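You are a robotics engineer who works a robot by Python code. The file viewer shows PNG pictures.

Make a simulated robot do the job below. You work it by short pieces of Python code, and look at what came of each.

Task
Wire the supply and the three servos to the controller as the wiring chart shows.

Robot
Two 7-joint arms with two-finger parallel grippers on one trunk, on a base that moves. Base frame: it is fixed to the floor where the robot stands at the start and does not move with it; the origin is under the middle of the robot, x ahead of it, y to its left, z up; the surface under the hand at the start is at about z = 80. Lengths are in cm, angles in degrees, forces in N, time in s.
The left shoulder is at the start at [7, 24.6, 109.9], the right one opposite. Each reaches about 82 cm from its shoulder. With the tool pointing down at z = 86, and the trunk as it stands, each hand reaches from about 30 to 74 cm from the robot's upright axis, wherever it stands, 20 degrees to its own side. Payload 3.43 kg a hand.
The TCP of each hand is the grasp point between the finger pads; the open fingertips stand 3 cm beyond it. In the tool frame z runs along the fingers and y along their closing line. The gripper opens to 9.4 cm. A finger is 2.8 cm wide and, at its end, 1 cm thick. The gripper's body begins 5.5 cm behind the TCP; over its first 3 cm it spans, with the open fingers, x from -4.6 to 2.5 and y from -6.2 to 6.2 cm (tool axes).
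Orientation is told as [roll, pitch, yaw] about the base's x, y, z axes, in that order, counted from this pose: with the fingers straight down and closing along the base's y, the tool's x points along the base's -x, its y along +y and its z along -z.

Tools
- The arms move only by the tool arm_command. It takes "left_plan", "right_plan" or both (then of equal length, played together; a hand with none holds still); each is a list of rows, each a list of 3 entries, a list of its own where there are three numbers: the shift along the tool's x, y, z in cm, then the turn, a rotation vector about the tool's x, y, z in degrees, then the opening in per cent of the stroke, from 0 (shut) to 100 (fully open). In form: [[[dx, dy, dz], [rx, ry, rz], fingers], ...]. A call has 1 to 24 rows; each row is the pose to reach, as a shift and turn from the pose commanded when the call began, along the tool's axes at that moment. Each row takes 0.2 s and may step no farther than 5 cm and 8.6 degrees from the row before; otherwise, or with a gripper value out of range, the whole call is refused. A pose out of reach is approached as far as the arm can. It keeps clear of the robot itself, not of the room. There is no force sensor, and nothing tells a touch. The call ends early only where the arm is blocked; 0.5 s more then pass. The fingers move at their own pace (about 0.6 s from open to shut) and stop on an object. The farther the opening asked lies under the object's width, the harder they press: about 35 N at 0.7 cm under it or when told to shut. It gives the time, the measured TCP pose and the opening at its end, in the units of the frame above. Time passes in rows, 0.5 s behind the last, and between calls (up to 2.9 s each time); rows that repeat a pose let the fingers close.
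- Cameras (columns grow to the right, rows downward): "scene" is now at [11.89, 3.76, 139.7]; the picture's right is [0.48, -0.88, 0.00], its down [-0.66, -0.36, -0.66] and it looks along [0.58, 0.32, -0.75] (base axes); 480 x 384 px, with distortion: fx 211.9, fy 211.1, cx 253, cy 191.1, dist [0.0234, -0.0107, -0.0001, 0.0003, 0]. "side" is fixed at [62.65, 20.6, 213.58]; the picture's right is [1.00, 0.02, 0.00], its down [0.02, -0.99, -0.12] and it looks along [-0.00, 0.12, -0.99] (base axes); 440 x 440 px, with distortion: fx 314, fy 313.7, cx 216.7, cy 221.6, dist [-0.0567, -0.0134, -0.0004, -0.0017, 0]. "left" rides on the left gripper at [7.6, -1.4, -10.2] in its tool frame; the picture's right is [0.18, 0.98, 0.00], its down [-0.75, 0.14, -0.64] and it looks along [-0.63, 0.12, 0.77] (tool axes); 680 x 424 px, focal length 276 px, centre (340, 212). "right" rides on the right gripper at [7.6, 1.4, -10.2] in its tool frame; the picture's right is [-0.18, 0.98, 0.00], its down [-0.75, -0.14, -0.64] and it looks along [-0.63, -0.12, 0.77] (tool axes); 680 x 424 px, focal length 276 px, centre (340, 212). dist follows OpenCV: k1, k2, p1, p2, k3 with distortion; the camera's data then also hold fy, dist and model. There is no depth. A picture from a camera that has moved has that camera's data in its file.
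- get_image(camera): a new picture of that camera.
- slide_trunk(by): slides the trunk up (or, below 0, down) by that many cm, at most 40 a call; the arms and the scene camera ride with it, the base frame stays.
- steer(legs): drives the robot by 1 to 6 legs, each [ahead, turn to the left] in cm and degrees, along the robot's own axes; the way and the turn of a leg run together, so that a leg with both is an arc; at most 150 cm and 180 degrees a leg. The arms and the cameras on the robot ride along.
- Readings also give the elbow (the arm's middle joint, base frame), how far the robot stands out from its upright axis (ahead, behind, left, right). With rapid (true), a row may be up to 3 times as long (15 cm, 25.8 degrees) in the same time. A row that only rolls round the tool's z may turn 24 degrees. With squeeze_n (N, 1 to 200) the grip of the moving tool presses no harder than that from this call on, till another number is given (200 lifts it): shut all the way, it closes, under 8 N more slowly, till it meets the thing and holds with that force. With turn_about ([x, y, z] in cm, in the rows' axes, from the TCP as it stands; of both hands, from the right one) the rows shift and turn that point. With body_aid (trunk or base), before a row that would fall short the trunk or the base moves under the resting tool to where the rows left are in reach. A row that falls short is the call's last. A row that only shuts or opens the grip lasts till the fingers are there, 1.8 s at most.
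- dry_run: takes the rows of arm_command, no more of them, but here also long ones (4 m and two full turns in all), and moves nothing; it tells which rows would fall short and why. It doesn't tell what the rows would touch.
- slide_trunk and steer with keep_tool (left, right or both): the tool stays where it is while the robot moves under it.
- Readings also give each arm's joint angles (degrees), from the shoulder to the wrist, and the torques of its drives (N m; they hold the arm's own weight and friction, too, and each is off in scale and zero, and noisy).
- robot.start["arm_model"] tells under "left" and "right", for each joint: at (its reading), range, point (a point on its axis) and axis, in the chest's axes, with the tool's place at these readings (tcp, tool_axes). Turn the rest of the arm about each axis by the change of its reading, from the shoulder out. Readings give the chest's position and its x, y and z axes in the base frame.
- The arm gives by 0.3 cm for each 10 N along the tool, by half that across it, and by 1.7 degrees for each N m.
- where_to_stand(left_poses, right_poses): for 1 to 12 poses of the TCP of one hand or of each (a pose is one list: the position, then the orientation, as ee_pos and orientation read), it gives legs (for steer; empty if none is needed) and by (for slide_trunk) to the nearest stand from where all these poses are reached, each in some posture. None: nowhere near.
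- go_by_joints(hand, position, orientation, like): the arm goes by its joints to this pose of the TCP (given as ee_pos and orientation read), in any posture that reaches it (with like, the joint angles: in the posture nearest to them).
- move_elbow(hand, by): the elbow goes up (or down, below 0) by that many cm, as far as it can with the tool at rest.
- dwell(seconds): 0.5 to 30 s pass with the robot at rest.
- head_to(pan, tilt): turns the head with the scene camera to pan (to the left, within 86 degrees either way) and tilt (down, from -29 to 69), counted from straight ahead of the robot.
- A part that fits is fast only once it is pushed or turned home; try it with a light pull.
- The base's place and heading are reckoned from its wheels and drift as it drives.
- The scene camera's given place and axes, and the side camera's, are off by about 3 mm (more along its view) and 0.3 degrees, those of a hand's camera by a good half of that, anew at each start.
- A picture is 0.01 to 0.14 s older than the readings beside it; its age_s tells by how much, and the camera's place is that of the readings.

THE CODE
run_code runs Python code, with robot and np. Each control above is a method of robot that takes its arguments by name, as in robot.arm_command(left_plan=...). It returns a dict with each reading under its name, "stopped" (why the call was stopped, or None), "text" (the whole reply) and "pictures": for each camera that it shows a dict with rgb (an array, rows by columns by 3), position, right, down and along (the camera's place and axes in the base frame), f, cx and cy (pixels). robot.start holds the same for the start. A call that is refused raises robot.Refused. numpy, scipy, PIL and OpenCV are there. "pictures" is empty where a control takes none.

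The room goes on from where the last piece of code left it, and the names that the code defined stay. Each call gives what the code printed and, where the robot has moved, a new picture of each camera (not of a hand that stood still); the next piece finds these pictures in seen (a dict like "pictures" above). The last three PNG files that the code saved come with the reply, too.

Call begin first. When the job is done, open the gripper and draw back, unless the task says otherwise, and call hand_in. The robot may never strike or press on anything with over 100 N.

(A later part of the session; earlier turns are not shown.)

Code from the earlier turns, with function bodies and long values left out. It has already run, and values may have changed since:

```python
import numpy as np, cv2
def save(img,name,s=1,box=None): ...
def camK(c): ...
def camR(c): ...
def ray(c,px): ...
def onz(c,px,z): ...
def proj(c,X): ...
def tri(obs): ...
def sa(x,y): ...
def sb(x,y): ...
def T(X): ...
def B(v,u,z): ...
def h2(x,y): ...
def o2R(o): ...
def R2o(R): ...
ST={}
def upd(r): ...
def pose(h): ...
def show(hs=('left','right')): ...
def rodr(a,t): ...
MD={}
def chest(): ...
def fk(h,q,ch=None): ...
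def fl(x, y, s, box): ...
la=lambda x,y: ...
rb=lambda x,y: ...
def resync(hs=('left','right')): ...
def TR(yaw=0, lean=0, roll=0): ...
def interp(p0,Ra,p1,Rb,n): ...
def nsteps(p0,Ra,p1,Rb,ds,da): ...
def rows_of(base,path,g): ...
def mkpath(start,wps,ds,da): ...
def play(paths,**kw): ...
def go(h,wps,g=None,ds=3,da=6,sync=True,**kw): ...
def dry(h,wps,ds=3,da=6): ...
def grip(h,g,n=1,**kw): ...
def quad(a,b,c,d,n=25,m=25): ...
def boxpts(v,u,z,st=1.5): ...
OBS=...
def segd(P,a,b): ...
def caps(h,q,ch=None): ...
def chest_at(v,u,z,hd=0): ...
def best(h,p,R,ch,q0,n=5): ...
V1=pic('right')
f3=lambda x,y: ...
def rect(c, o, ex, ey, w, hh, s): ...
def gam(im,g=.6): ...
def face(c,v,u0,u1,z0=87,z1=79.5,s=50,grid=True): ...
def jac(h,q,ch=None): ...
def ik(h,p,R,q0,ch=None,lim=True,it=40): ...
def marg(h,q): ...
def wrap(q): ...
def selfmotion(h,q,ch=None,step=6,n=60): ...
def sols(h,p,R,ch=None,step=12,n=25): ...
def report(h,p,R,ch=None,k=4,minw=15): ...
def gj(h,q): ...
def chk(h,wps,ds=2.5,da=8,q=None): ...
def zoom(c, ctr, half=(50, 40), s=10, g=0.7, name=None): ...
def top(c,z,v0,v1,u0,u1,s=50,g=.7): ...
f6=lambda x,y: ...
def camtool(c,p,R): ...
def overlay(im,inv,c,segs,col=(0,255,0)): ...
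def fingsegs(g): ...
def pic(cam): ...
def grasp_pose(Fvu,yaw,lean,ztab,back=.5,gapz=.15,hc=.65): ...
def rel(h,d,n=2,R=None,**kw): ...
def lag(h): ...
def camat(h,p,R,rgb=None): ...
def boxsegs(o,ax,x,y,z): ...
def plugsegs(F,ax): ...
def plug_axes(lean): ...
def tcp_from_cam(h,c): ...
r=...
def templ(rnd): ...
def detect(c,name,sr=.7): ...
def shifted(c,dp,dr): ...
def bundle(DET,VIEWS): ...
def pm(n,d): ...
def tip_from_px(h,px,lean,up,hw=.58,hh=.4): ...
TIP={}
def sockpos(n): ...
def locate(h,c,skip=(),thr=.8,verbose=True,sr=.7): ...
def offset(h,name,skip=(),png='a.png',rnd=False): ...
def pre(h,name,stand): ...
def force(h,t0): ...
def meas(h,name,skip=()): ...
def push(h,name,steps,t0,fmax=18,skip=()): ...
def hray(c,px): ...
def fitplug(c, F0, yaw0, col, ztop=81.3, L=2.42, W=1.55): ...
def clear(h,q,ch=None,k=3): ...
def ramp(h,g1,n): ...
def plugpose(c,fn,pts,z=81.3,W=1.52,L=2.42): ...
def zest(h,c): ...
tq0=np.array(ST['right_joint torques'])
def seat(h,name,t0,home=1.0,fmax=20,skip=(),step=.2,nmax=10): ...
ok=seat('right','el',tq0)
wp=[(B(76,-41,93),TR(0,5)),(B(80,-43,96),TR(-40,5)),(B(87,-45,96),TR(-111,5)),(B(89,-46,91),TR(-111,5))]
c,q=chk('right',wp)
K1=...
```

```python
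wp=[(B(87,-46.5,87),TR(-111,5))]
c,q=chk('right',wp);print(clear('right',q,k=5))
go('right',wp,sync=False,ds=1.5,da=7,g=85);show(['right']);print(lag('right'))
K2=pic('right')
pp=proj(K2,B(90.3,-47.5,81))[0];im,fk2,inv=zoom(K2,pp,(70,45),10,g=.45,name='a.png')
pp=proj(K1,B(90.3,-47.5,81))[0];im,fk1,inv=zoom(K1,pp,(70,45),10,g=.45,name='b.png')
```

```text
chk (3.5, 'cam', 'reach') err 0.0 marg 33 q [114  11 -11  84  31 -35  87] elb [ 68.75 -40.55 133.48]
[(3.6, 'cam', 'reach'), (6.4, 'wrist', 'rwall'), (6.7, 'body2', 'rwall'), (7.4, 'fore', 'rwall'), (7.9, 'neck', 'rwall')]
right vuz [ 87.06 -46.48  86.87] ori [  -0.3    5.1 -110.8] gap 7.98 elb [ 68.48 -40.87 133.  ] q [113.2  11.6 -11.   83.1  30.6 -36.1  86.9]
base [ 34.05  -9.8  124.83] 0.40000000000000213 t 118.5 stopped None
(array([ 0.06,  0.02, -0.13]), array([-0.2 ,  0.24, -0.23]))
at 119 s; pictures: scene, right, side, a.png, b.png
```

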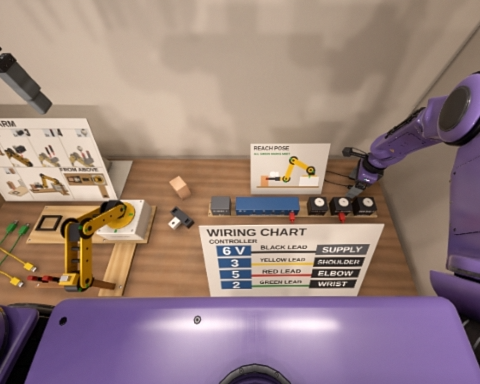

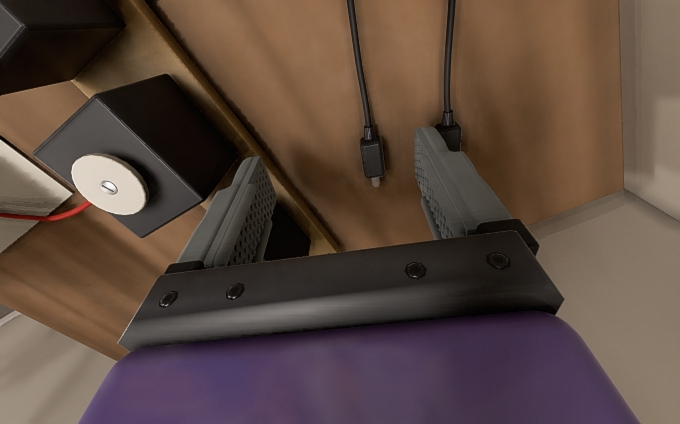

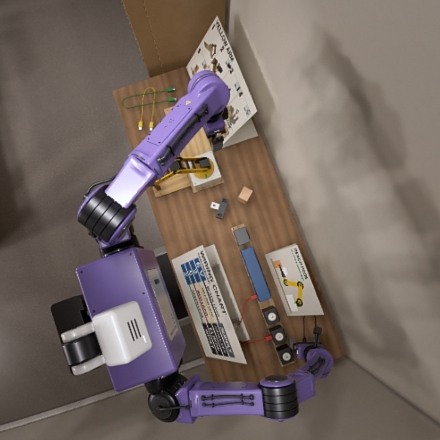

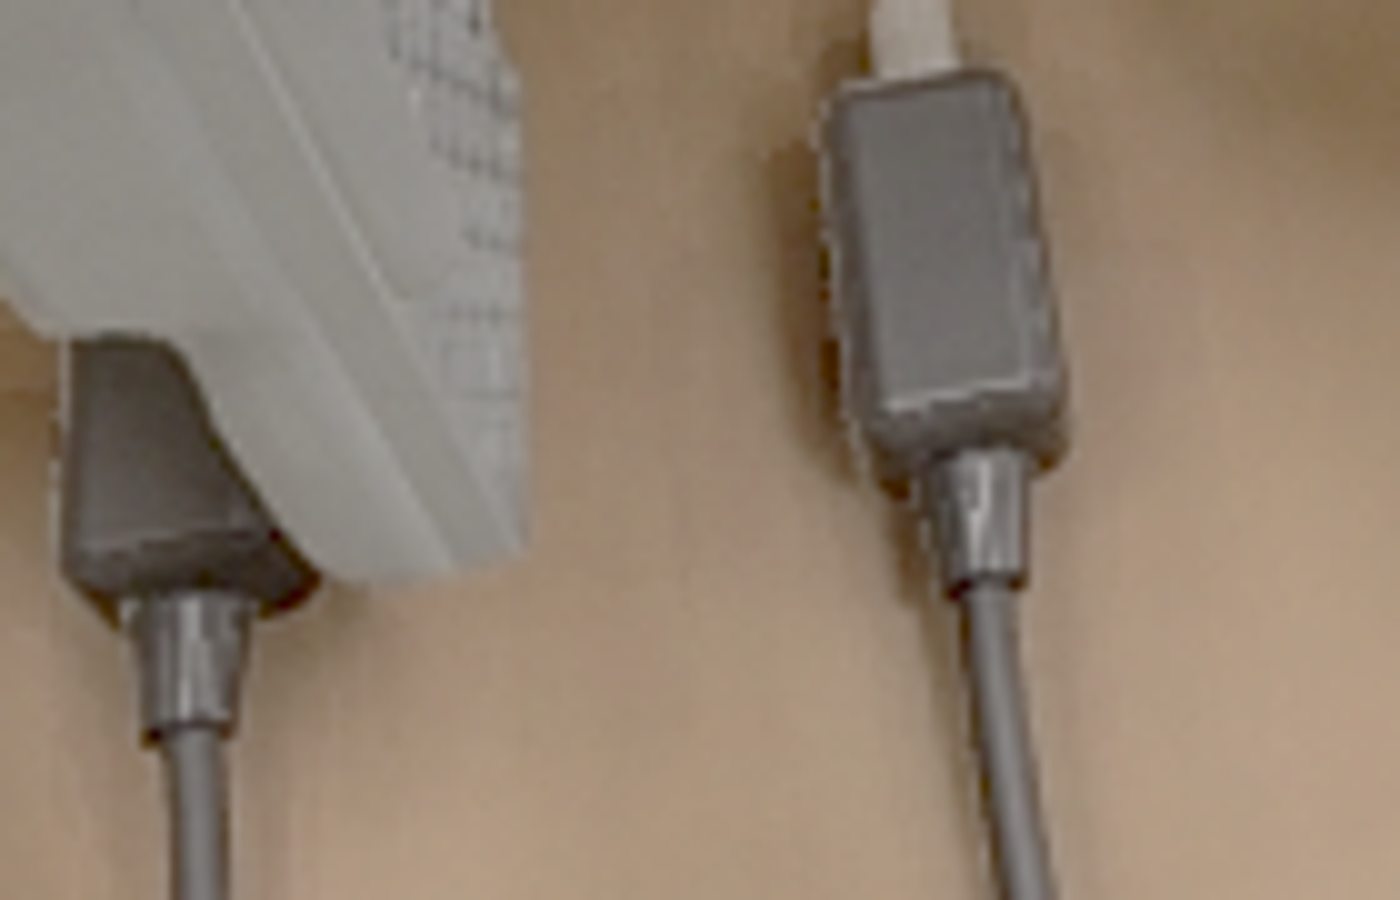

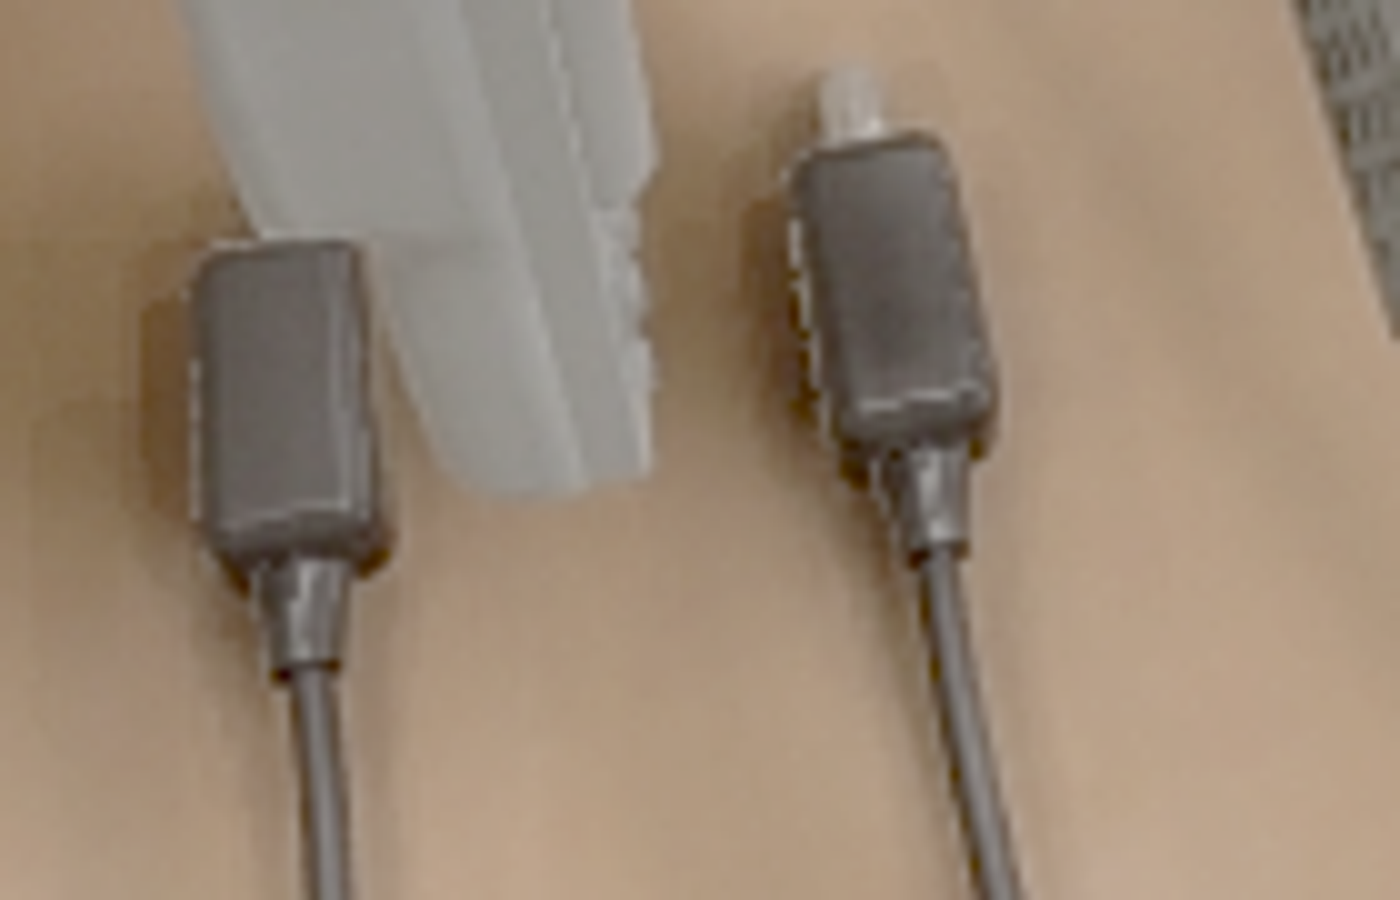

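```python
OBS['boxes']=np.vstack([boxpts((76.3,81.6),(4.8,-1.7),(81,86.9),1),boxpts((76.3,81.6),(-3.8,-26),(81,86.4),1)]+[boxpts((76.2,81.6),(u+2.7,u-2.7),(81,86.9),1) for u in(-32.37,-40.64,-48.88)])
F,yw=plugpose(K2,fk2,dict(FL=(828,92),FR=(1012,68),RR=(1065,385),RL=(862,418)),W=1.25,L=2.4)
print([T(onz(K2,fk2(*p),81.25)) for p in[(828,92),(1012,68),(1065,385),(862,418)]])
F1,yw1=plugpose(K1,fk1,dict(FL=(795,155),FR=(945,130),RR=(995,385),RL=(835,412)),W=1.25,L=2.4)
ql=np.array(ST['left_joint angles'])
c,q=chk('left',[(B(60,45,122),TR(0,0))],q=ql)
c,q2=chk('left',[(B(65,15,115),TR(0,5)),(B(74,8,105),TR(0,5)),(B(73.5,1.6,86),TR(0,5))],q=q)
c,q3=chk('left',[(B(73.5,-13.4,86),TR(0,5))],q=q2)
c,q3=chk('left',[(B(73.5,-16.7,86),TR(0,5))],q=q3)
for u in (1.6,-13.4,-16.7):
    print(u);report('left',B(73.5,u,85.7),TR(0,5),k=3)
```

```text
plug F [ 87.99 -49.05] yaw -110.78836545698549 res 0.08119436846046568
[array([ 88.58, -49.23,  81.25]), array([ 87.45, -48.77,  81.25]), array([ 88.22, -46.67,  81.25]), array([ 89.39, -47.12,  81.25])]
plug F [ 87.93 -49.06] yaw -111.15686461482784 res 0.11339450154632402
chk (17.3, 'upper', 'toy') err 0.0 marg 1 q [169  -3 -64 115  33 -75 -48] elb [ 48.22  16.   153.15]
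chk (1.1, 'cam', 'chart') err 6.33 marg 1 q [122 -15  13 109  -2 -19  31] elb [ 66.75   6.79 137.03]
chk (3.8, 'body2', 'boxes') err 0.0 marg 1 q [114 -22  29  91 -22 -36  69] elb [ 66.61   2.58 133.2 ]
chk (4.3, 'body2', 'boxes') err 0.0 marg 1 q [110 -22  33  85 -28 -42  77] elb [ 67.08   2.41 131.34]
1.6
    [(3.5, 'body2', 'boxes'), (4.2, 'body1', 'boxes')] [114   5  25 109 -54 -32  76] [ 69.05  15.95 134.37] m 28
    [(3.5, 'body2', 'boxes'), (4.2, 'body1', 'boxes')] [ 89  33  56 109 -78 -70  96] [ 67.11  28.64 122.85] m 35
    [(3.5, 'body2', 'boxes'), (3.7, 'fore1', 'toy')] [  80   37   67  109   55   79 -127] [ 65.67  30.23 119.41] m 35
-13.4
    [(4.0, 'body2', 'boxes'), (4.7, 'body1', 'boxes')] [ 88   5  58  90 -68 -69 103] [ 70.56  14.79 122.3 ] m 28
    [(4.0, 'body2', 'boxes'), (4.7, 'body1', 'boxes')] [  88    5   58   90   74   69 -115] [ 70.56  14.8  122.29] m 28
    [(4.0, 'body2', 'boxes'), (4.7, 'body1', 'boxes')] [ 107  -13   37   90  115   43 -118] [ 68.89   6.72 130.78] m 10
-16.7
    [(4.0, 'body2', 'boxes'), (4.7, 'body1', 'boxes')] [ 80   3  67  84 -71 -79 106] [ 69.95  13.42 118.55] m 26
    [(4.0, 'body2', 'boxes'), (4.7, 'body1', 'boxes')] [  81    2   66   84   66   77 -118] [ 70.04  13.21 119.03] m 25
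    [(4.0, 'body2', 'boxes'), (4.7, 'body1', 'boxes')] [ 102  -13   43   84  107   51 -116] [ 69.23   6.44 128.24] m 10
at 119 s; pictures: none, as the robot has not moved
```

```python
def chkj(h,qb,n=12):
    qa=np.array(ST[h+'_joint angles']);w=[];zs=[]
    for s in np.linspace(0,1,n):
        q=qa+(qb-qa)*s;w.append(clear(h,q,k=1)[0]);zs.append(T(fk(h,q)[0]))
    print('chkj',min(w),'path',np.array(zs)[::3]);return min(w)[0]
qp,e=ik('left',B(62,42,124),TR(0,5),[150,35,20,115,-10,-85,40]);print(qp,e,T(fk('left',qp)[2][3]))
if chkj('left',qp)>6 and e<.1:
    gj('left',qp);show(['left'])
```

```text
[ 150.     87.22   42.72   98.71  -41.76 -120.83   52.7 ] 20.040450707724453 [ 45.12  43.66 126.72]
chkj (12.8, 'body2', 'toy') path [[ 76.88  30.82 130.37]
 [ 75.67  29.13 120.37]
 [ 76.57  28.68 115.93]
 [ 79.02  32.68 115.  ]]
at 119 s; pictures: none, as the robot has not moved
```

```python
def sols(h,p,R,ch=None,step=12,n=25):
    res=[];seen_=[]
    for s in ([115,15,10,100,120,40,-130],[115,15,10,100,-60,-40,50],[150,20,30,110,-10,-85,40],[150,0,-30,100,40,-90,0],[140,20,50,100,110,85,-140],[100,60,60,100,-40,-90,40]):
        q,e=ik(h,p,R,s,ch,lim=False,it=100)
        if e>.1:continue
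        q=wrap(q)
        if any(np.abs(wrap(q-o)).max()<12 for o in seen_):continue
        for qq in selfmotion(h,q,ch,step,n):
            qq=wrap(qq);seen_.append(qq)
            if marg(h,qq)>3: res.append(qq)
    return res
_=report('left',B(66,42,120),TR(0,5),k=6)
print(MD['left']['rng'].tolist())
```

```text
[(15.9, 'upper', 'toy'), (18.0, 'elbow', 'toy')] [ 72 108 128 111  46 146 129] [ 35.69  43.07 128.69] m 18
    [(15.8, 'upper', 'toy'), (17.6, 'elbow', 'toy')] [  74  108  126  111  -17 -147   67] [ 35.81  43.14 128.35] m 17
    [(17.3, 'upper', 'toy'), (18.6, 'body2', 'toy')] [157  -8 -58 111  43 -79 -43] [ 54.44  13.55 150.92] m 13
    [(12.2, 'elbow', 'chart'), (13.2, 'upper', 'chart')] [  88  -12 -116  111  138 -149  -42] [ 70.5   11.61 124.93] m 11
    [(15.9, 'elbow', 'chart'), (16.0, 'upper', 'chart')] [  99  -16 -106  111 -157  129   33] [ 69.71   9.65 130.15] m 7
    [(17.3, 'upper', 'toy'), (18.6, 'body2', 'toy')] [128 -18 -82 111  80 -99 -58] [ 64.38   8.71 141.85] m 5
[[-66.0, 170.0], [-23.0, 147.0], [-147.0, 147.0], [2.0, 144.0], [-164.0, 164.0], [-164.0, 164.0], [-172.0, 172.0]]
at 119 s; pictures: none, as the robot has not moved
```

```python
for p in [B(72,36,118),B(74,40,118),B(70,45,116)]:
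    print(T(p));_=report('left',p,TR(0,5),k=5)
qp,e=ik('left',B(73,40,119),TR(0,5),[140,55,35,100,-20,-95,40],it=100);print(qp,e,T(fk('left',qp)[2][3]));chkj('left',qp)
```

```text
[ 72.  36. 118.]
    [(13.3, 'elbow', 'toy'), (14.3, 'upper', 'toy')] [  73   93  127  111  -20 -147   80] [ 42.78  43.87 126.32] m 17
    [(13.3, 'elbow', 'toy'), (14.3, 'upper', 'toy')] [ 74  93 126 111  40 148 140] [ 42.79  43.87 126.29] m 16
    [(16.7, 'body2', 'toy'), (16.9, 'body1', 'toy')] [158  -9 -44 111  42 -76 -30] [ 54.48  12.18 150.79] m 12
    [(12.3, 'elbow', 'toy'), (13.9, 'upper', 'toy')] [ 116   93   85  111  -18 -152   84] [ 43.14  43.89 125.35] m 12
    [(12.3, 'elbow', 'toy'), (13.9, 'upper', 'toy')] [116  93  84 111  35 152 137] [ 43.14  43.89 125.33] m 12
[ 74.  40. 118.]
    [(16.6, 'body2', 'toy'), (16.9, 'body1', 'toy')] [152  -4 -48 102  44 -79 -32] [ 57.16  14.91 149.42] m 18
    [(12.6, 'elbow', 'toy'), (14.0, 'upper', 'toy')] [  73   90  126  102  -22 -151   75] [ 44.18  43.8  125.88] m 13
    [(12.5, 'elbow', 'toy'), (14.0, 'upper', 'toy')] [108  90  92 102  33 151 130] [ 44.2  43.8 125.8] m 13
    [(12.5, 'elbow', 'toy'), (14.0, 'upper', 'toy')] [ 116   90   84  102  -22 -151   75] [ 44.21  43.8  125.79] m 13
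    [(12.5, 'elbow', 'toy'), (13.9, 'upper', 'toy')] [ -46   90 -114  102  -22 -151   76] [ 44.22  43.8  125.75] m 13
[ 70.  45. 116.]
    [(14.7, 'body2', 'toy'), (14.9, 'body1', 'toy')] [  74  101  120  103  -31 -138   56] [ 39.03  43.74 127.09] m 26
    [(14.7, 'body2', 'toy'), (14.9, 'body1', 'toy')] [ 76 101 118 103  43 139 130] [ 39.07  43.76 126.9 ] m 25
    [(14.7, 'body2', 'toy'), (14.9, 'body1', 'toy')] [145  -2 -59 103  51 -77 -46] [ 59.46  16.46 147.75] m 21
    [(11.8, 'elbow', 'chart'), (12.8, 'upper', 'chart')] [  85   -8 -111  103  142 -143  -39] [ 70.6   13.58 123.11] m 15
    [(12.9, 'elbow', 'chart'), (13.7, 'upper', 'chart')] [  89   -9 -107  103 -149  136   34] [ 70.61  12.94 124.98] m 14
[ 155.68   91.94   46.78  103.15  -14.38 -160.3    83.97] 0.0033950137443727515 [ 43.86  43.84 125.09]
chkj (11.9, 'elbow', 'toy') path [[ 76.88  30.82 130.37]
 [ 73.26  27.21 121.75]
 [ 72.13  27.43 119.44]
 [ 73.44  32.87 119.18]]
at 119 s; pictures: none, as the robot has not moved
```

```python
wp=[(B(70,45,122),TR(0,5)),(B(62,63,116),TR(0,5))]
c,q=chk('left',wp)
if c>5:
    go('left',wp,ds=3);show(['left']);G0=pic('left');save(G0['rgb'][::-1,::-1],'a.png',2)
```

```text
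chk (17.3, 'upper', 'toy') err 0.0 marg 1 q [159  35 -60  72  21 -82 -41] elb [ 50.79  33.67 145.02]
left vuz [ 61.81  62.94 116.09] ori [-0.1  5.  -0.1] gap 9.38 elb [ 53.94  32.26 144.51] q [150.1  31.2 -65.7  72.4  35.7 -83.4 -49.2]
base [ 34.05  -9.8  124.71] 0.40000000000000213 t 121.8 stopped None
at 122 s; pictures: scene, left, side, a.png
```

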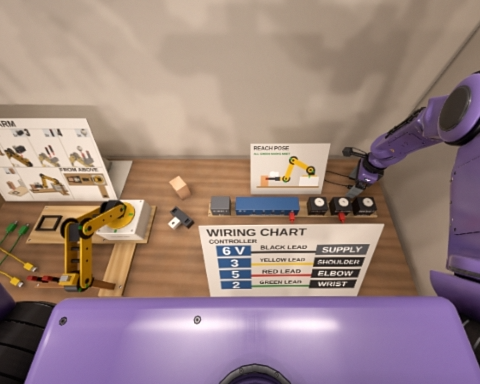

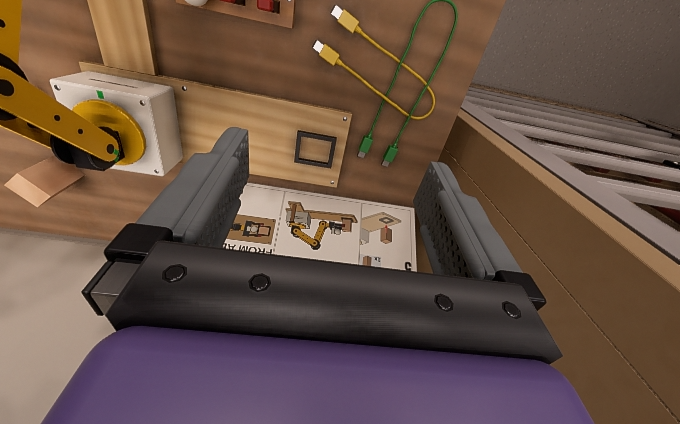

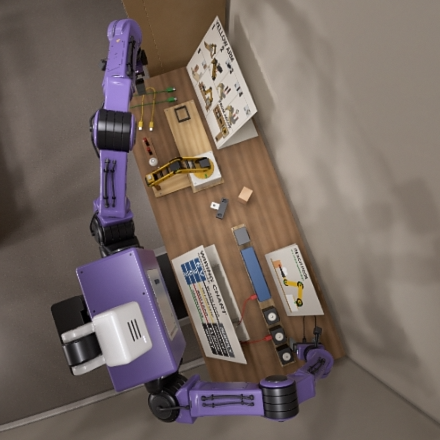

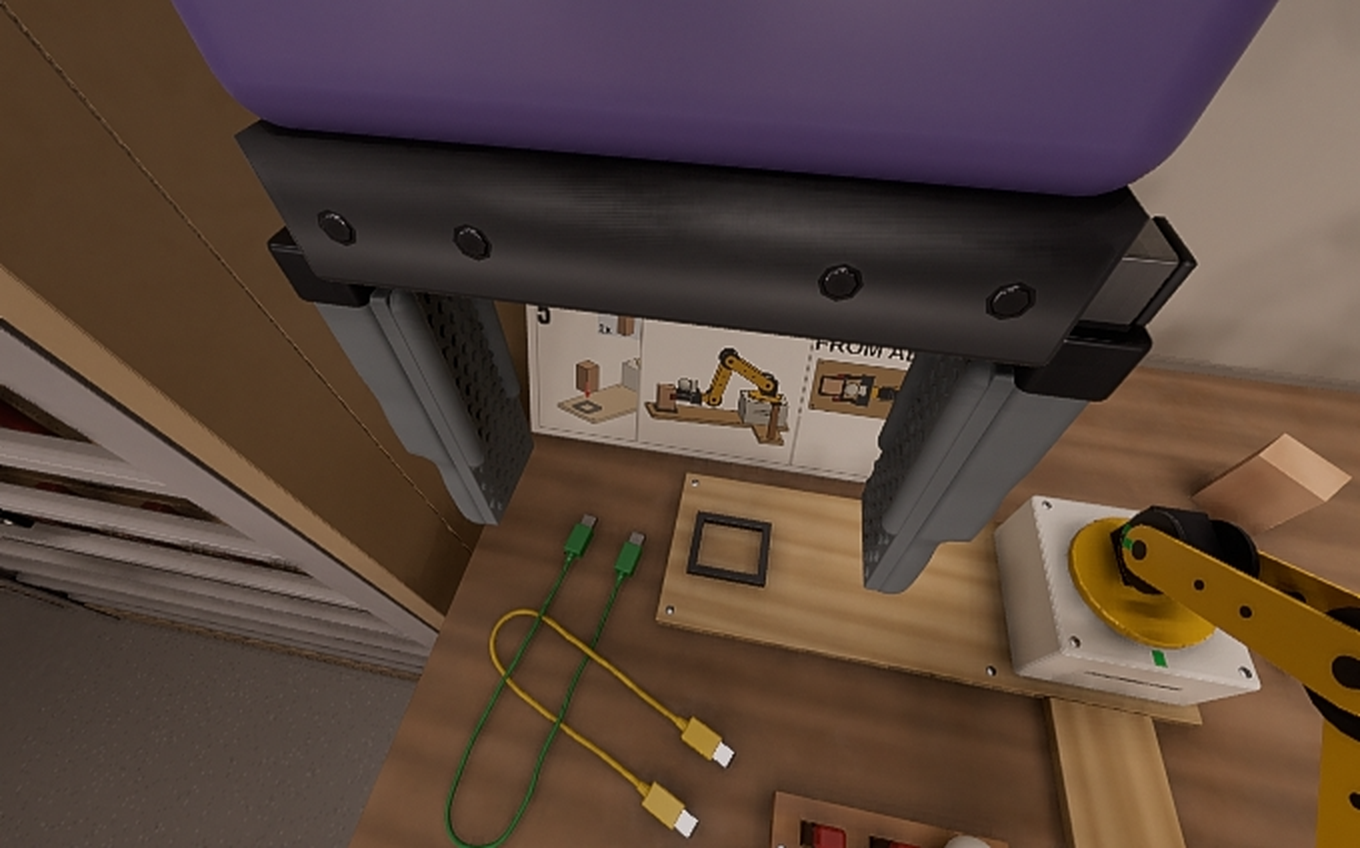

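```python
ramp('right',34,4)
pg,Rg=grasp_pose((87.98,-49.05),-110.9,5,80,back=.6,gapz=.22);pg=pg-B(.07,-.07,0);print(T(pg))
wp=[(pg+[0,0,3],Rg),(pg+[0,0,.3],Rg)]
c,q=chk('right',wp,ds=1)
if c>1.5:
    go('right',wp,sync=False,ds=1);print(lag('right'))
    K3=pic('right');im,fk3,inv=zoom(K3,(340,185),(60,50),10,g=.5,name='a.png')
```

```text
[ 88.54 -47.33  83.33]
chk (1.7, 'body2', 'boxes') err 0.0 marg 35 q [106  12 -10  74  31 -37  88] elb [ 69.55 -41.06 129.53]
(array([ 0.02, -0.23, -0.23]), array([-0.33,  0.3 , -0.14]))
at 125 s; pictures: scene, right, side, a.png
```

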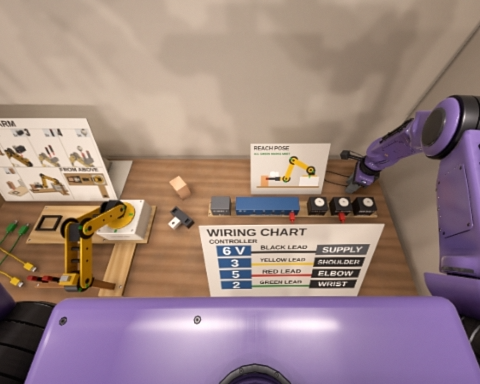

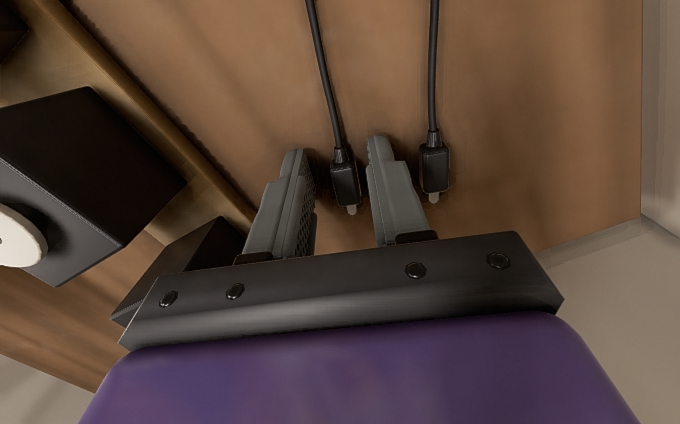

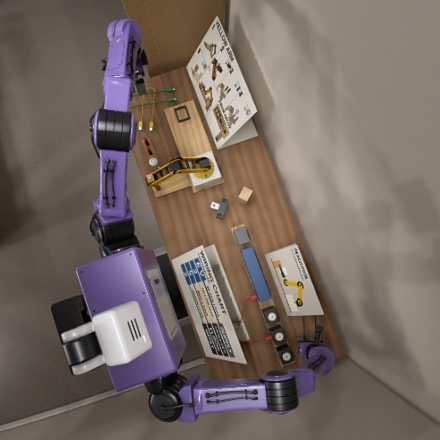

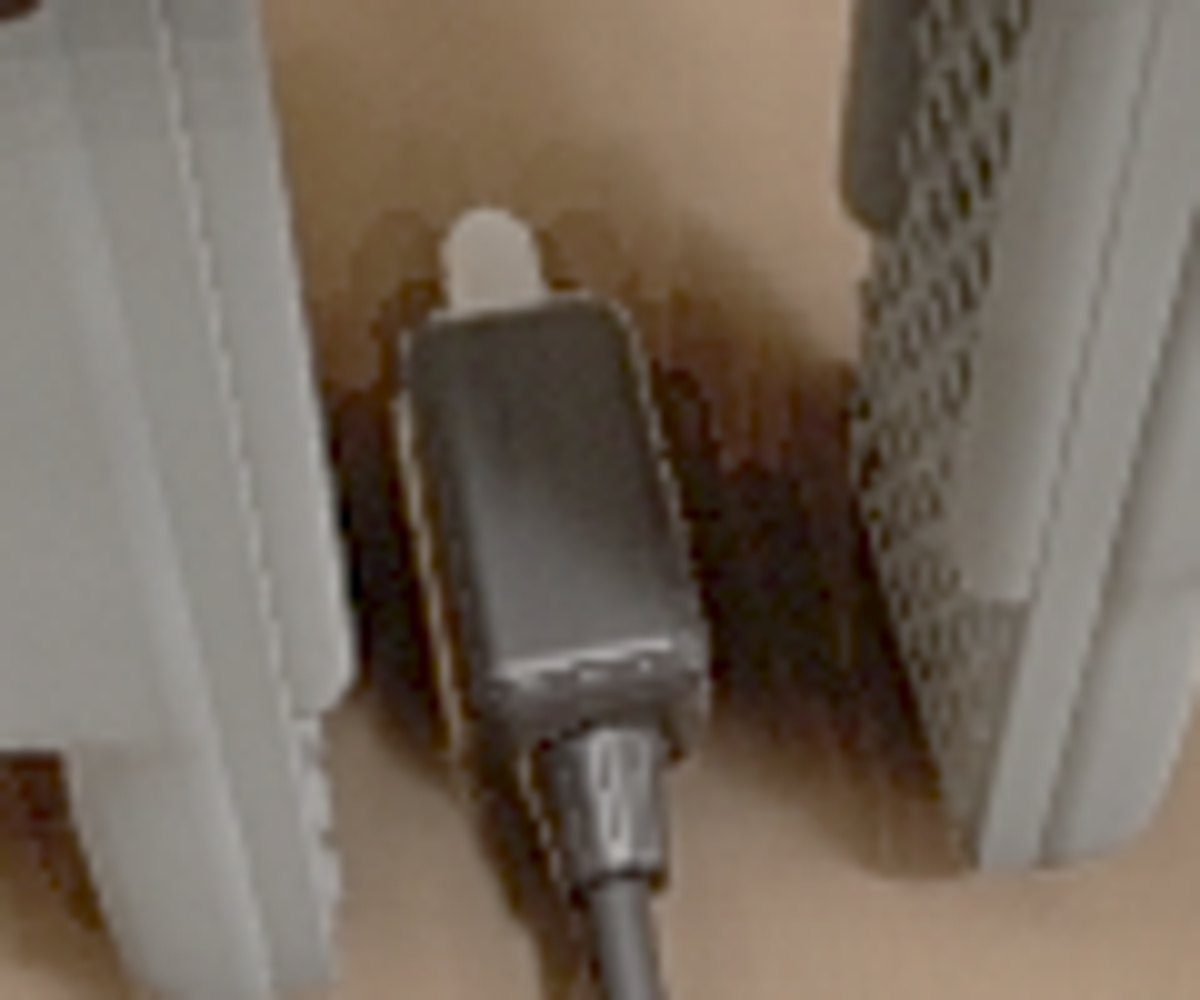

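```python
def intool(h,c,px,z,lean=5):
    p,R=tcp_from_cam(h,c);return plug_axes(lean)@(R.T@(onz(c,px,z)-p))
for n,px,z in [('apex',(488,207),80.92),('pinL',(444,262),80.65),('pinR',(541,250),80.65),('FL',(412,332),81.25),('FR',(622,298),81.25),('Fmid',(515,310),81.28),('RR',(703,645),81.25),('RL',(485,690),81.25),('cab',(618,878),80.65)]:
    print(n,intool('right',K3,fk3(*px),z))
```

```text
apex [ 2.64  0.15 -2.3 ]
pinL [ 2.48  0.44 -2.57]
pinR [ 2.47 -0.14 -2.57]
FL [ 1.64  0.73 -1.96]
FR [ 1.66 -0.46 -1.97]
Fmid [ 1.66  0.15 -1.94]
RR [-0.53 -0.47 -1.97]
RL [-0.59  0.68 -1.96]
cab [-1.47  0.14 -2.57]
at 125 s; pictures: none, as the robot has not moved
```

```python
yw=np.radians(-110.9);rel('right',(-np.sin(yw)*.2,np.cos(yw)*.2,-.12))
ramp('right',20,3);K4=pic('right');print(ST['right_finger_gap'],zest('right',K4))
ramp('right',8,3);grip('right',0,2);K5=pic('right');print(ST['right_finger_gap'],zest('right',K5),lag('right'))
a,fk4,_=zoom(K4,(340,185),(35,45),10,g=.5);b,fk5,_=zoom(K5,(340,185),(35,45),10,g=.5);save(np.hstack([a,b]),'a.png')
```

```text
1.87 [83.41 83.21 83.38]
1.28 [83.39 83.17 83.41] (array([ 0.16, -0.04, -0.12]), array([-0.29,  0.21, -0.13]))
at 128 s; pictures: scene, right, side, a.png
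```

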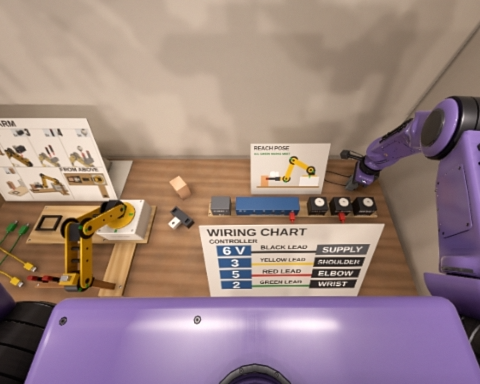

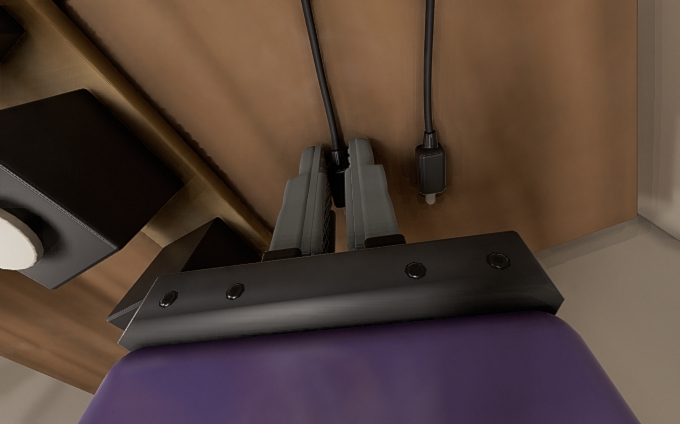

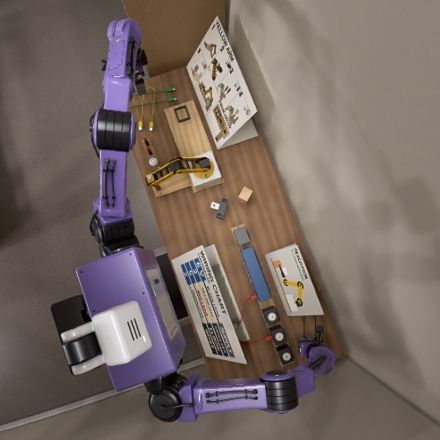

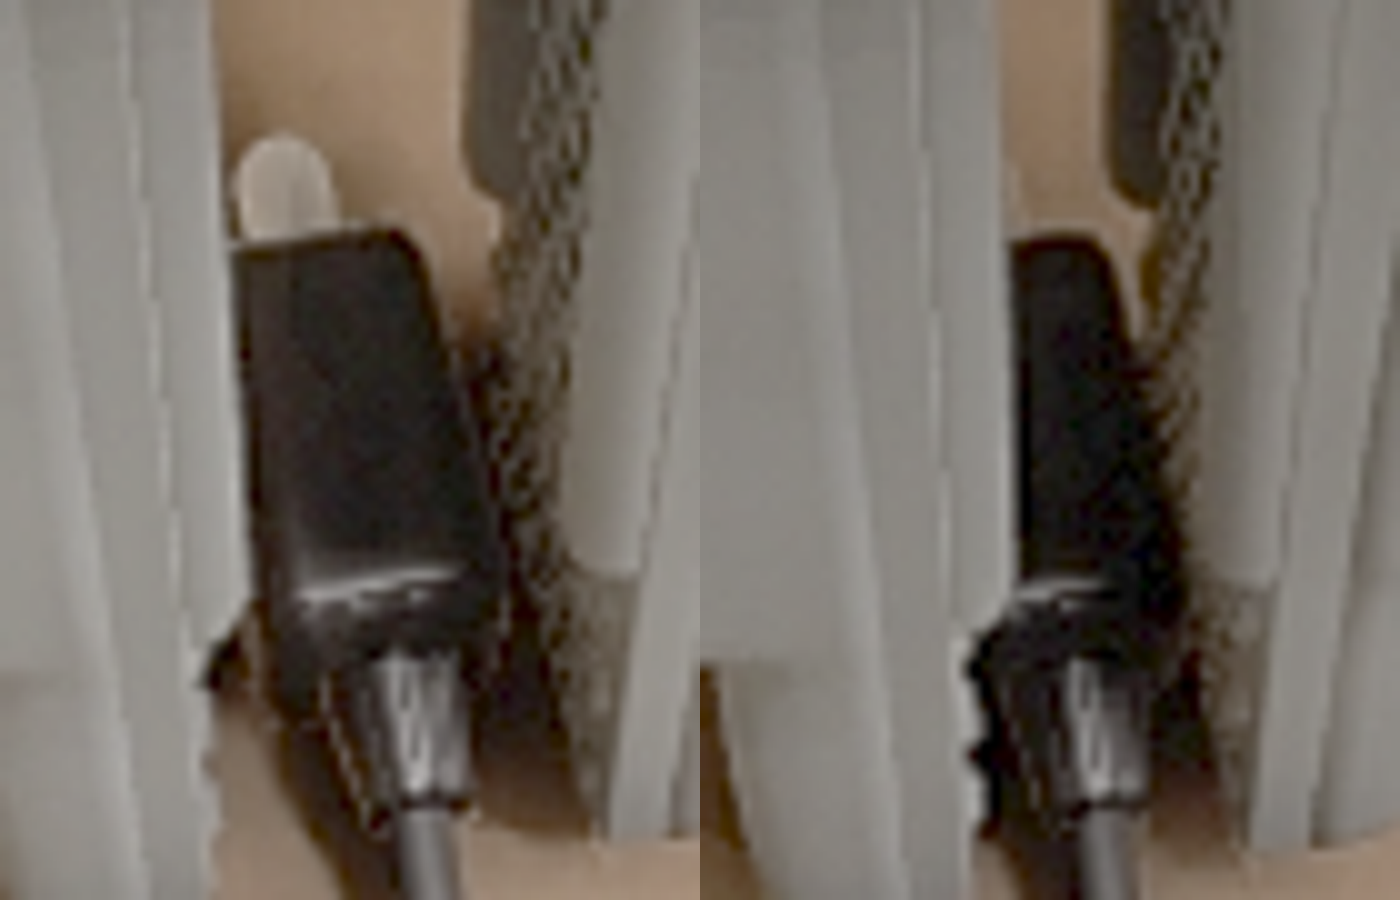

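```python
TIP['right']=tip_from_px('right',fk5(261,135),5,-2.58+.28,hw=0,hh=.28);print(TIP)
wp=[(B(88.5,-47,95),TR(-111,5)),(B(88,-46,108),TR(-111,5))]
c,q=chk('right',wp)
if c>1.5:
    go('right',wp,sync=False,ds=1.5);show(['right'])
    K6=pic('right');save(K6['rgb'][::-1,::-1],'a.png',2)
    c=pic('scene');save(c['rgb'],'b.png',5,(260,80,440,240))
```

```text
{'right': array([ 2.78, -0.02, -2.58])}
chk (3.1, 'cam', 'reach') err 0.0 marg 27 q [142   4 -17  92  32 -60 101] elb [ 61.54 -37.42 145.78]
right vuz [ 88.13 -46.07 107.83] ori [  -0.1    5.1 -111. ] gap 1.28 elb [ 62.14 -37.46 145.42] q [141.8   4.6 -17.5  91.5  32.  -60.1 100.5]
base [ 34.05  -9.8  124.77] 0.40000000000000213 t 132.2 stopped None
at 133 s; pictures: scene, right, side, a.png, b.png
```

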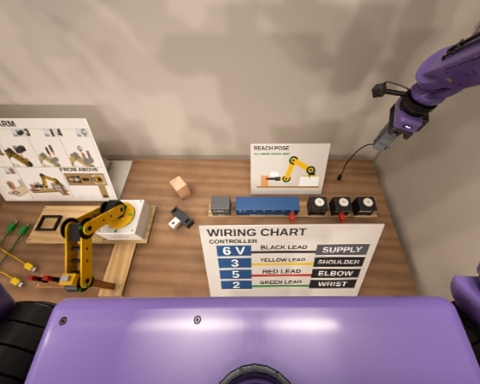

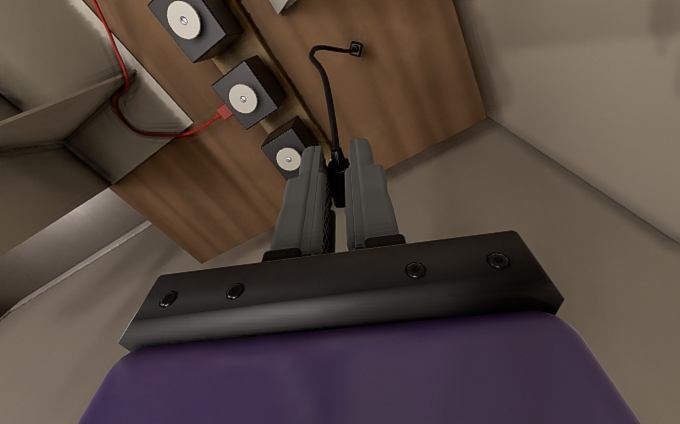

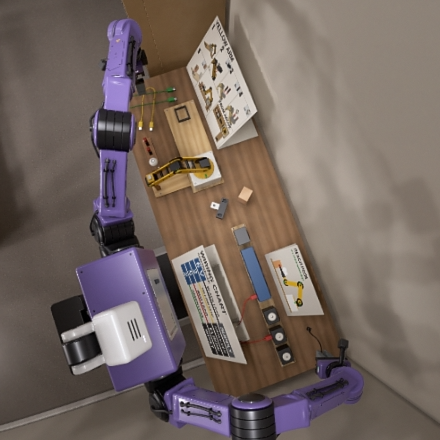

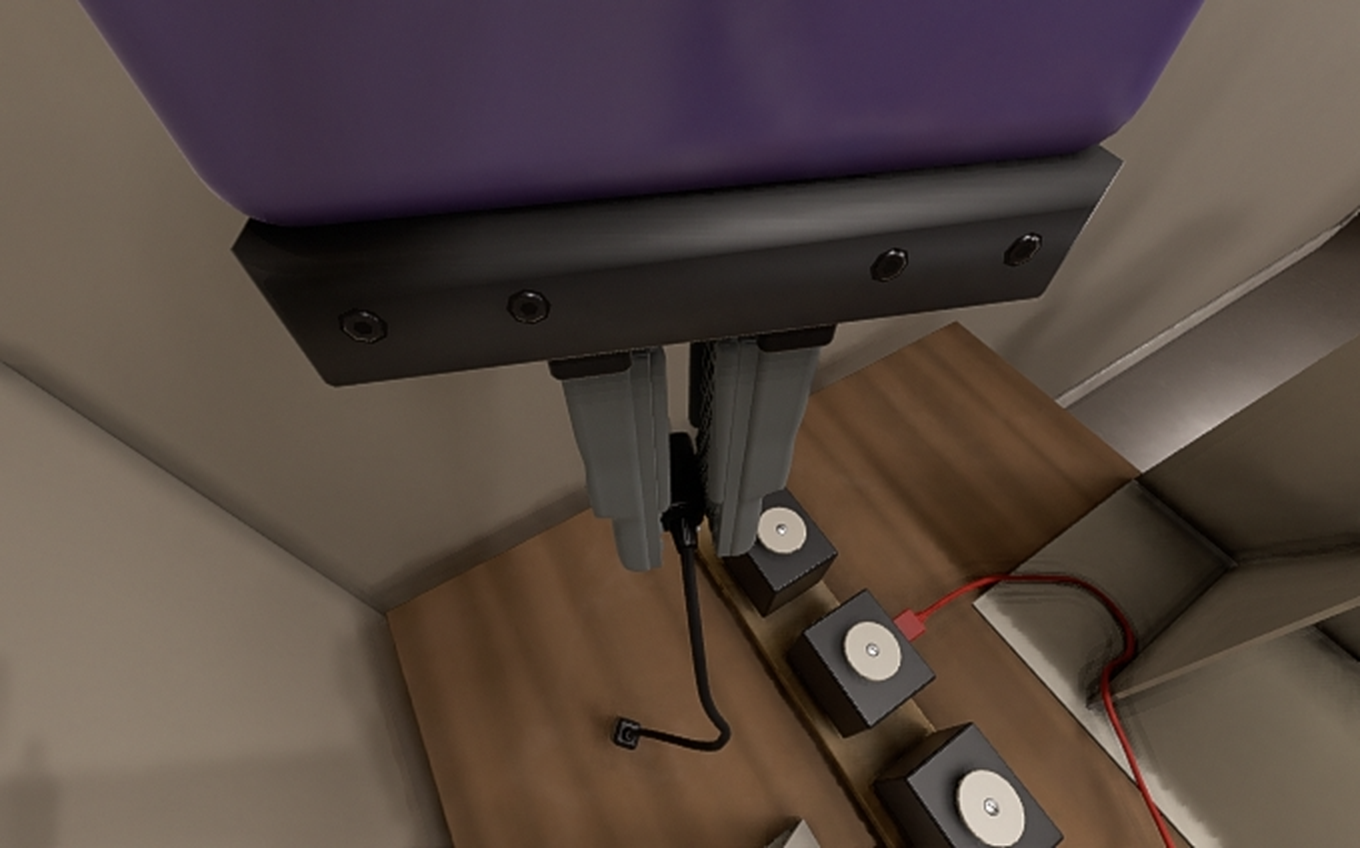

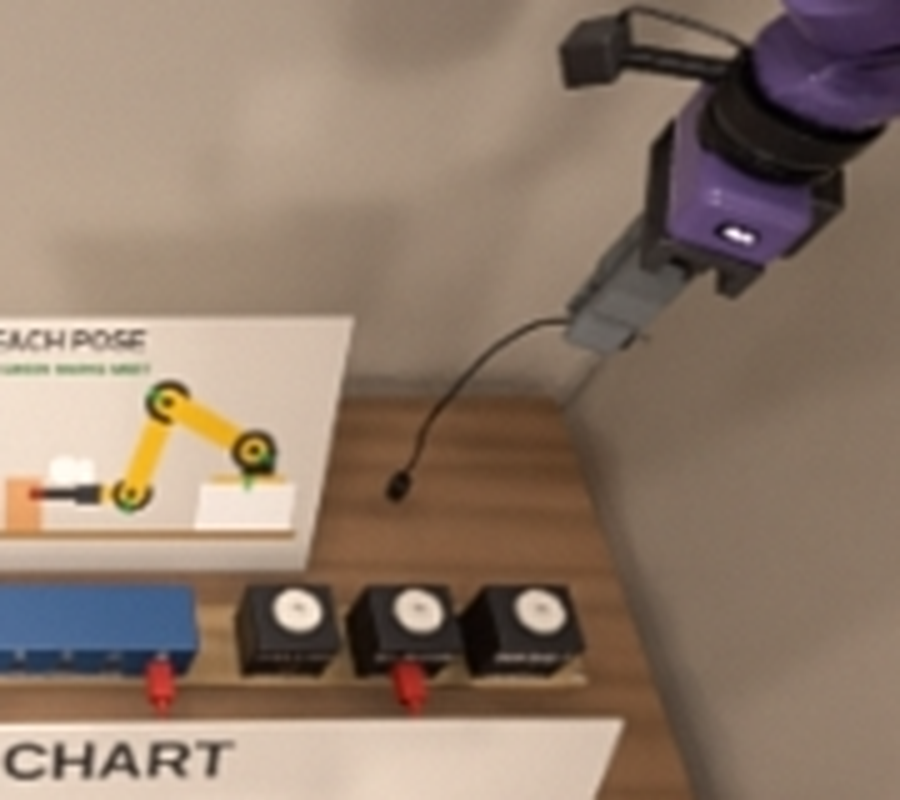

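```python
sc=lambda x,y:(260+(x+.5)/5-.5,80+(y+.5)/5-.5)
X,e=tri([(K6,fl(626,733,2,(0,0))),(c,sc(398,486))]);print('plug2',T(X),e,T(pose('right')[0]))
save(np.hstack([top(V1,80.5,45,92,32,-8,18),top(c,80.5,45,92,32,-8,18)]),'a.png')
```

```text
plug2 [ 92.35 -43.82  83.98] [0.6197017051423057, 0.6197017051423108] [ 88.13 -46.07 107.83]
at 133 s; pictures: a.png
```

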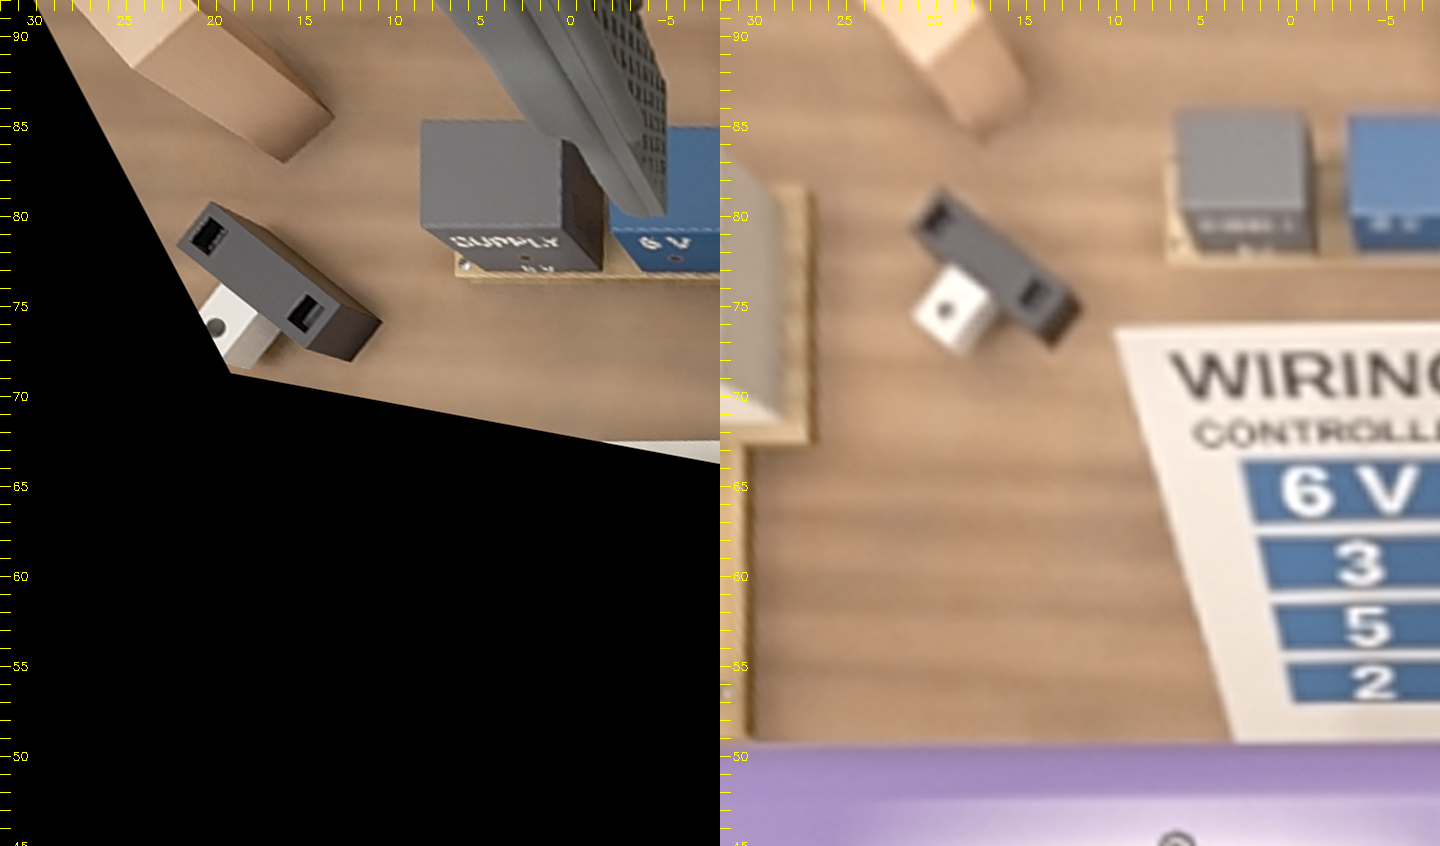

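```python
wpA=[(B(87,-46,119),TR(-111,5)),(B(77,-42,119),TR(-90,5)),(B(76,-25,119),TR(-60,5)),(B(76,-10,118),TR(-45,5))]
c,q=chk('right',wpA)
wpB=[(B(73,6,117),TR(-45,5)),(B(67,13,113),TR(-45,5)),(B(67,13,106),TR(-45,5))]
c2,q2=chk('right',wpB,q=q)
if c>2:
    go('right',wpA,sync=False,ds=2,da=5);show(['right'])
```

```text
chk (6.8, 'wrist', 'rwall') err 3.08 marg 1 q [163  -8  33 101  22 -71  98] elb [ 52.42 -28.79 151.21]
chk (4.9, 'body2', 'chart') err 0.0 marg 1 q [111 -22  74  74 -37 -83 158] elb [ 65.82 -20.64 133.12]
STOPPED stopped in row 13 (right hand): the arm was blocked; the commanded pose is now the measured one
right vuz [ 79.08 -42.79 118.94] ori [  0.2   4.8 -93.9] gap 1.28 elb [ 47.9  -56.76 143.08] q [169.9  50.7  14.  110.3 -21.9 -90.6 144.8]
base [ 34.05  -9.8  124.74] 0.40000000000000213 t 138.8 stopped stopped in row 13 (right hand): the arm was blocked; the commanded pose is now the measured one
at 139 s; pictures: scene, right, side
```

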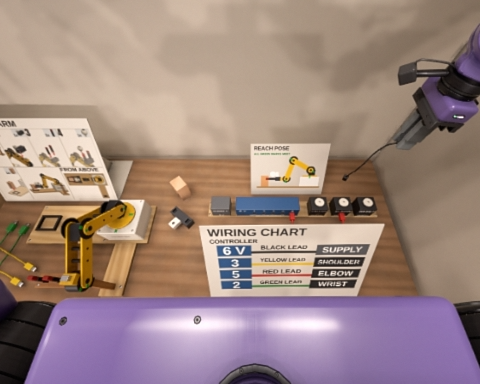

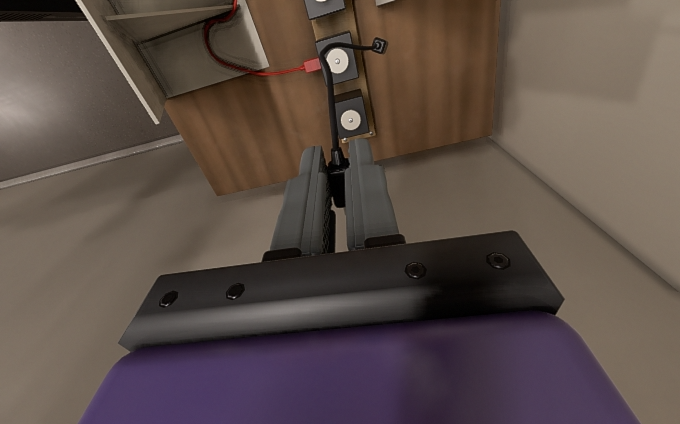

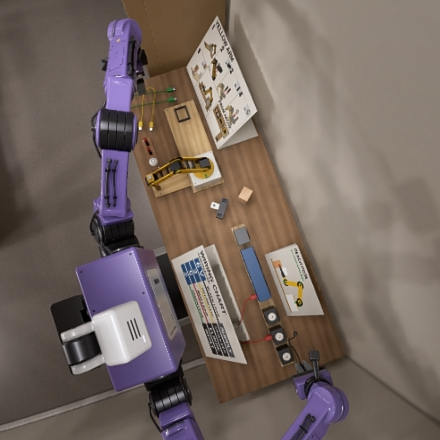

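```python
print(r['text'] if False else '', ST['right_joint torques'],ST['stands out'])
def chk(h,wps,ds=2.5,da=8,q=None,ch=None,verbose=False):
    if q is None: q=np.array(ST[h+'_joint angles'],float);st=pose(h)
    else: st=fk(h,q,ch)[:2]
    worst=[];me=0;mm=999
    for p,R in mkpath(st,wps,ds,da):
        q,e=ik(h,p,R,q,ch);me=max(me,e);worst.append(clear(h,q,ch,k=1)[0]);mm=min(mm,marg(h,q))
        if verbose:print(T(p),np.round(q).astype(int),T(fk(h,q,ch)[2][3]),worst[-1])
    print('chk',min(worst),'err',round(me,2),'marg',round(mm),'q',np.round(q).astype(int),'elb',T(fk(h,q,ch)[2][3]))
    return (min(worst)[0] if me<.1 and mm>4 else -99),q
chk('right',[(B(81,-38,116),TR(-94,5)),(B(80,-30,115),TR(-94,5))],verbose=True);
```

```text
[10.22, -8.29, 6.86, -3.11, 0.3, 0.21, -0.2] [50.2, 27.2, 79.0, 54.4]
[ 79.72 -41.19 117.96] [166  49  17 110 -23 -87 145] [ 49.15 -55.54 143.2 ] (-3.1, 'elbow', 'rwall')
[ 80.36 -39.6  116.98] [162  47  19 110 -23 -84 146] [ 50.46 -54.78 143.47] (-2.4, 'elbow', 'rwall')
[ 81. -38. 116.] [159  45  21 110 -24 -82 146] [ 51.8  -53.94 143.68] (-1.5, 'elbow', 'rwall')
[ 80.75 -36.   115.75] [158  43  23 111 -23 -80 148] [ 52.39 -53.1  144.2 ] (-0.7, 'elbow', 'rwall')
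[ 80.5 -34.  115.5] [157  41  25 112 -23 -78 149] [ 53.03 -52.18 144.7 ] (0.2, 'elbow', 'rwall')
[ 80.25 -32.   115.25] [156  38  26 113 -23 -76 151] [ 53.7  -51.17 145.17] (1.2, 'elbow', 'rwall')
[ 80. -30. 115.] [155  36  28 113 -22 -74 153] [ 54.38 -50.09 145.62] (2.3, 'elbow', 'rwall')
chk (-3.1, 'elbow', 'rwall') err 0.0 marg 4 q [155  36  28 113 -22 -74 153] elb [ 54.38 -50.09 145.62]
at 139 s; pictures: none, as the robot has not moved
```

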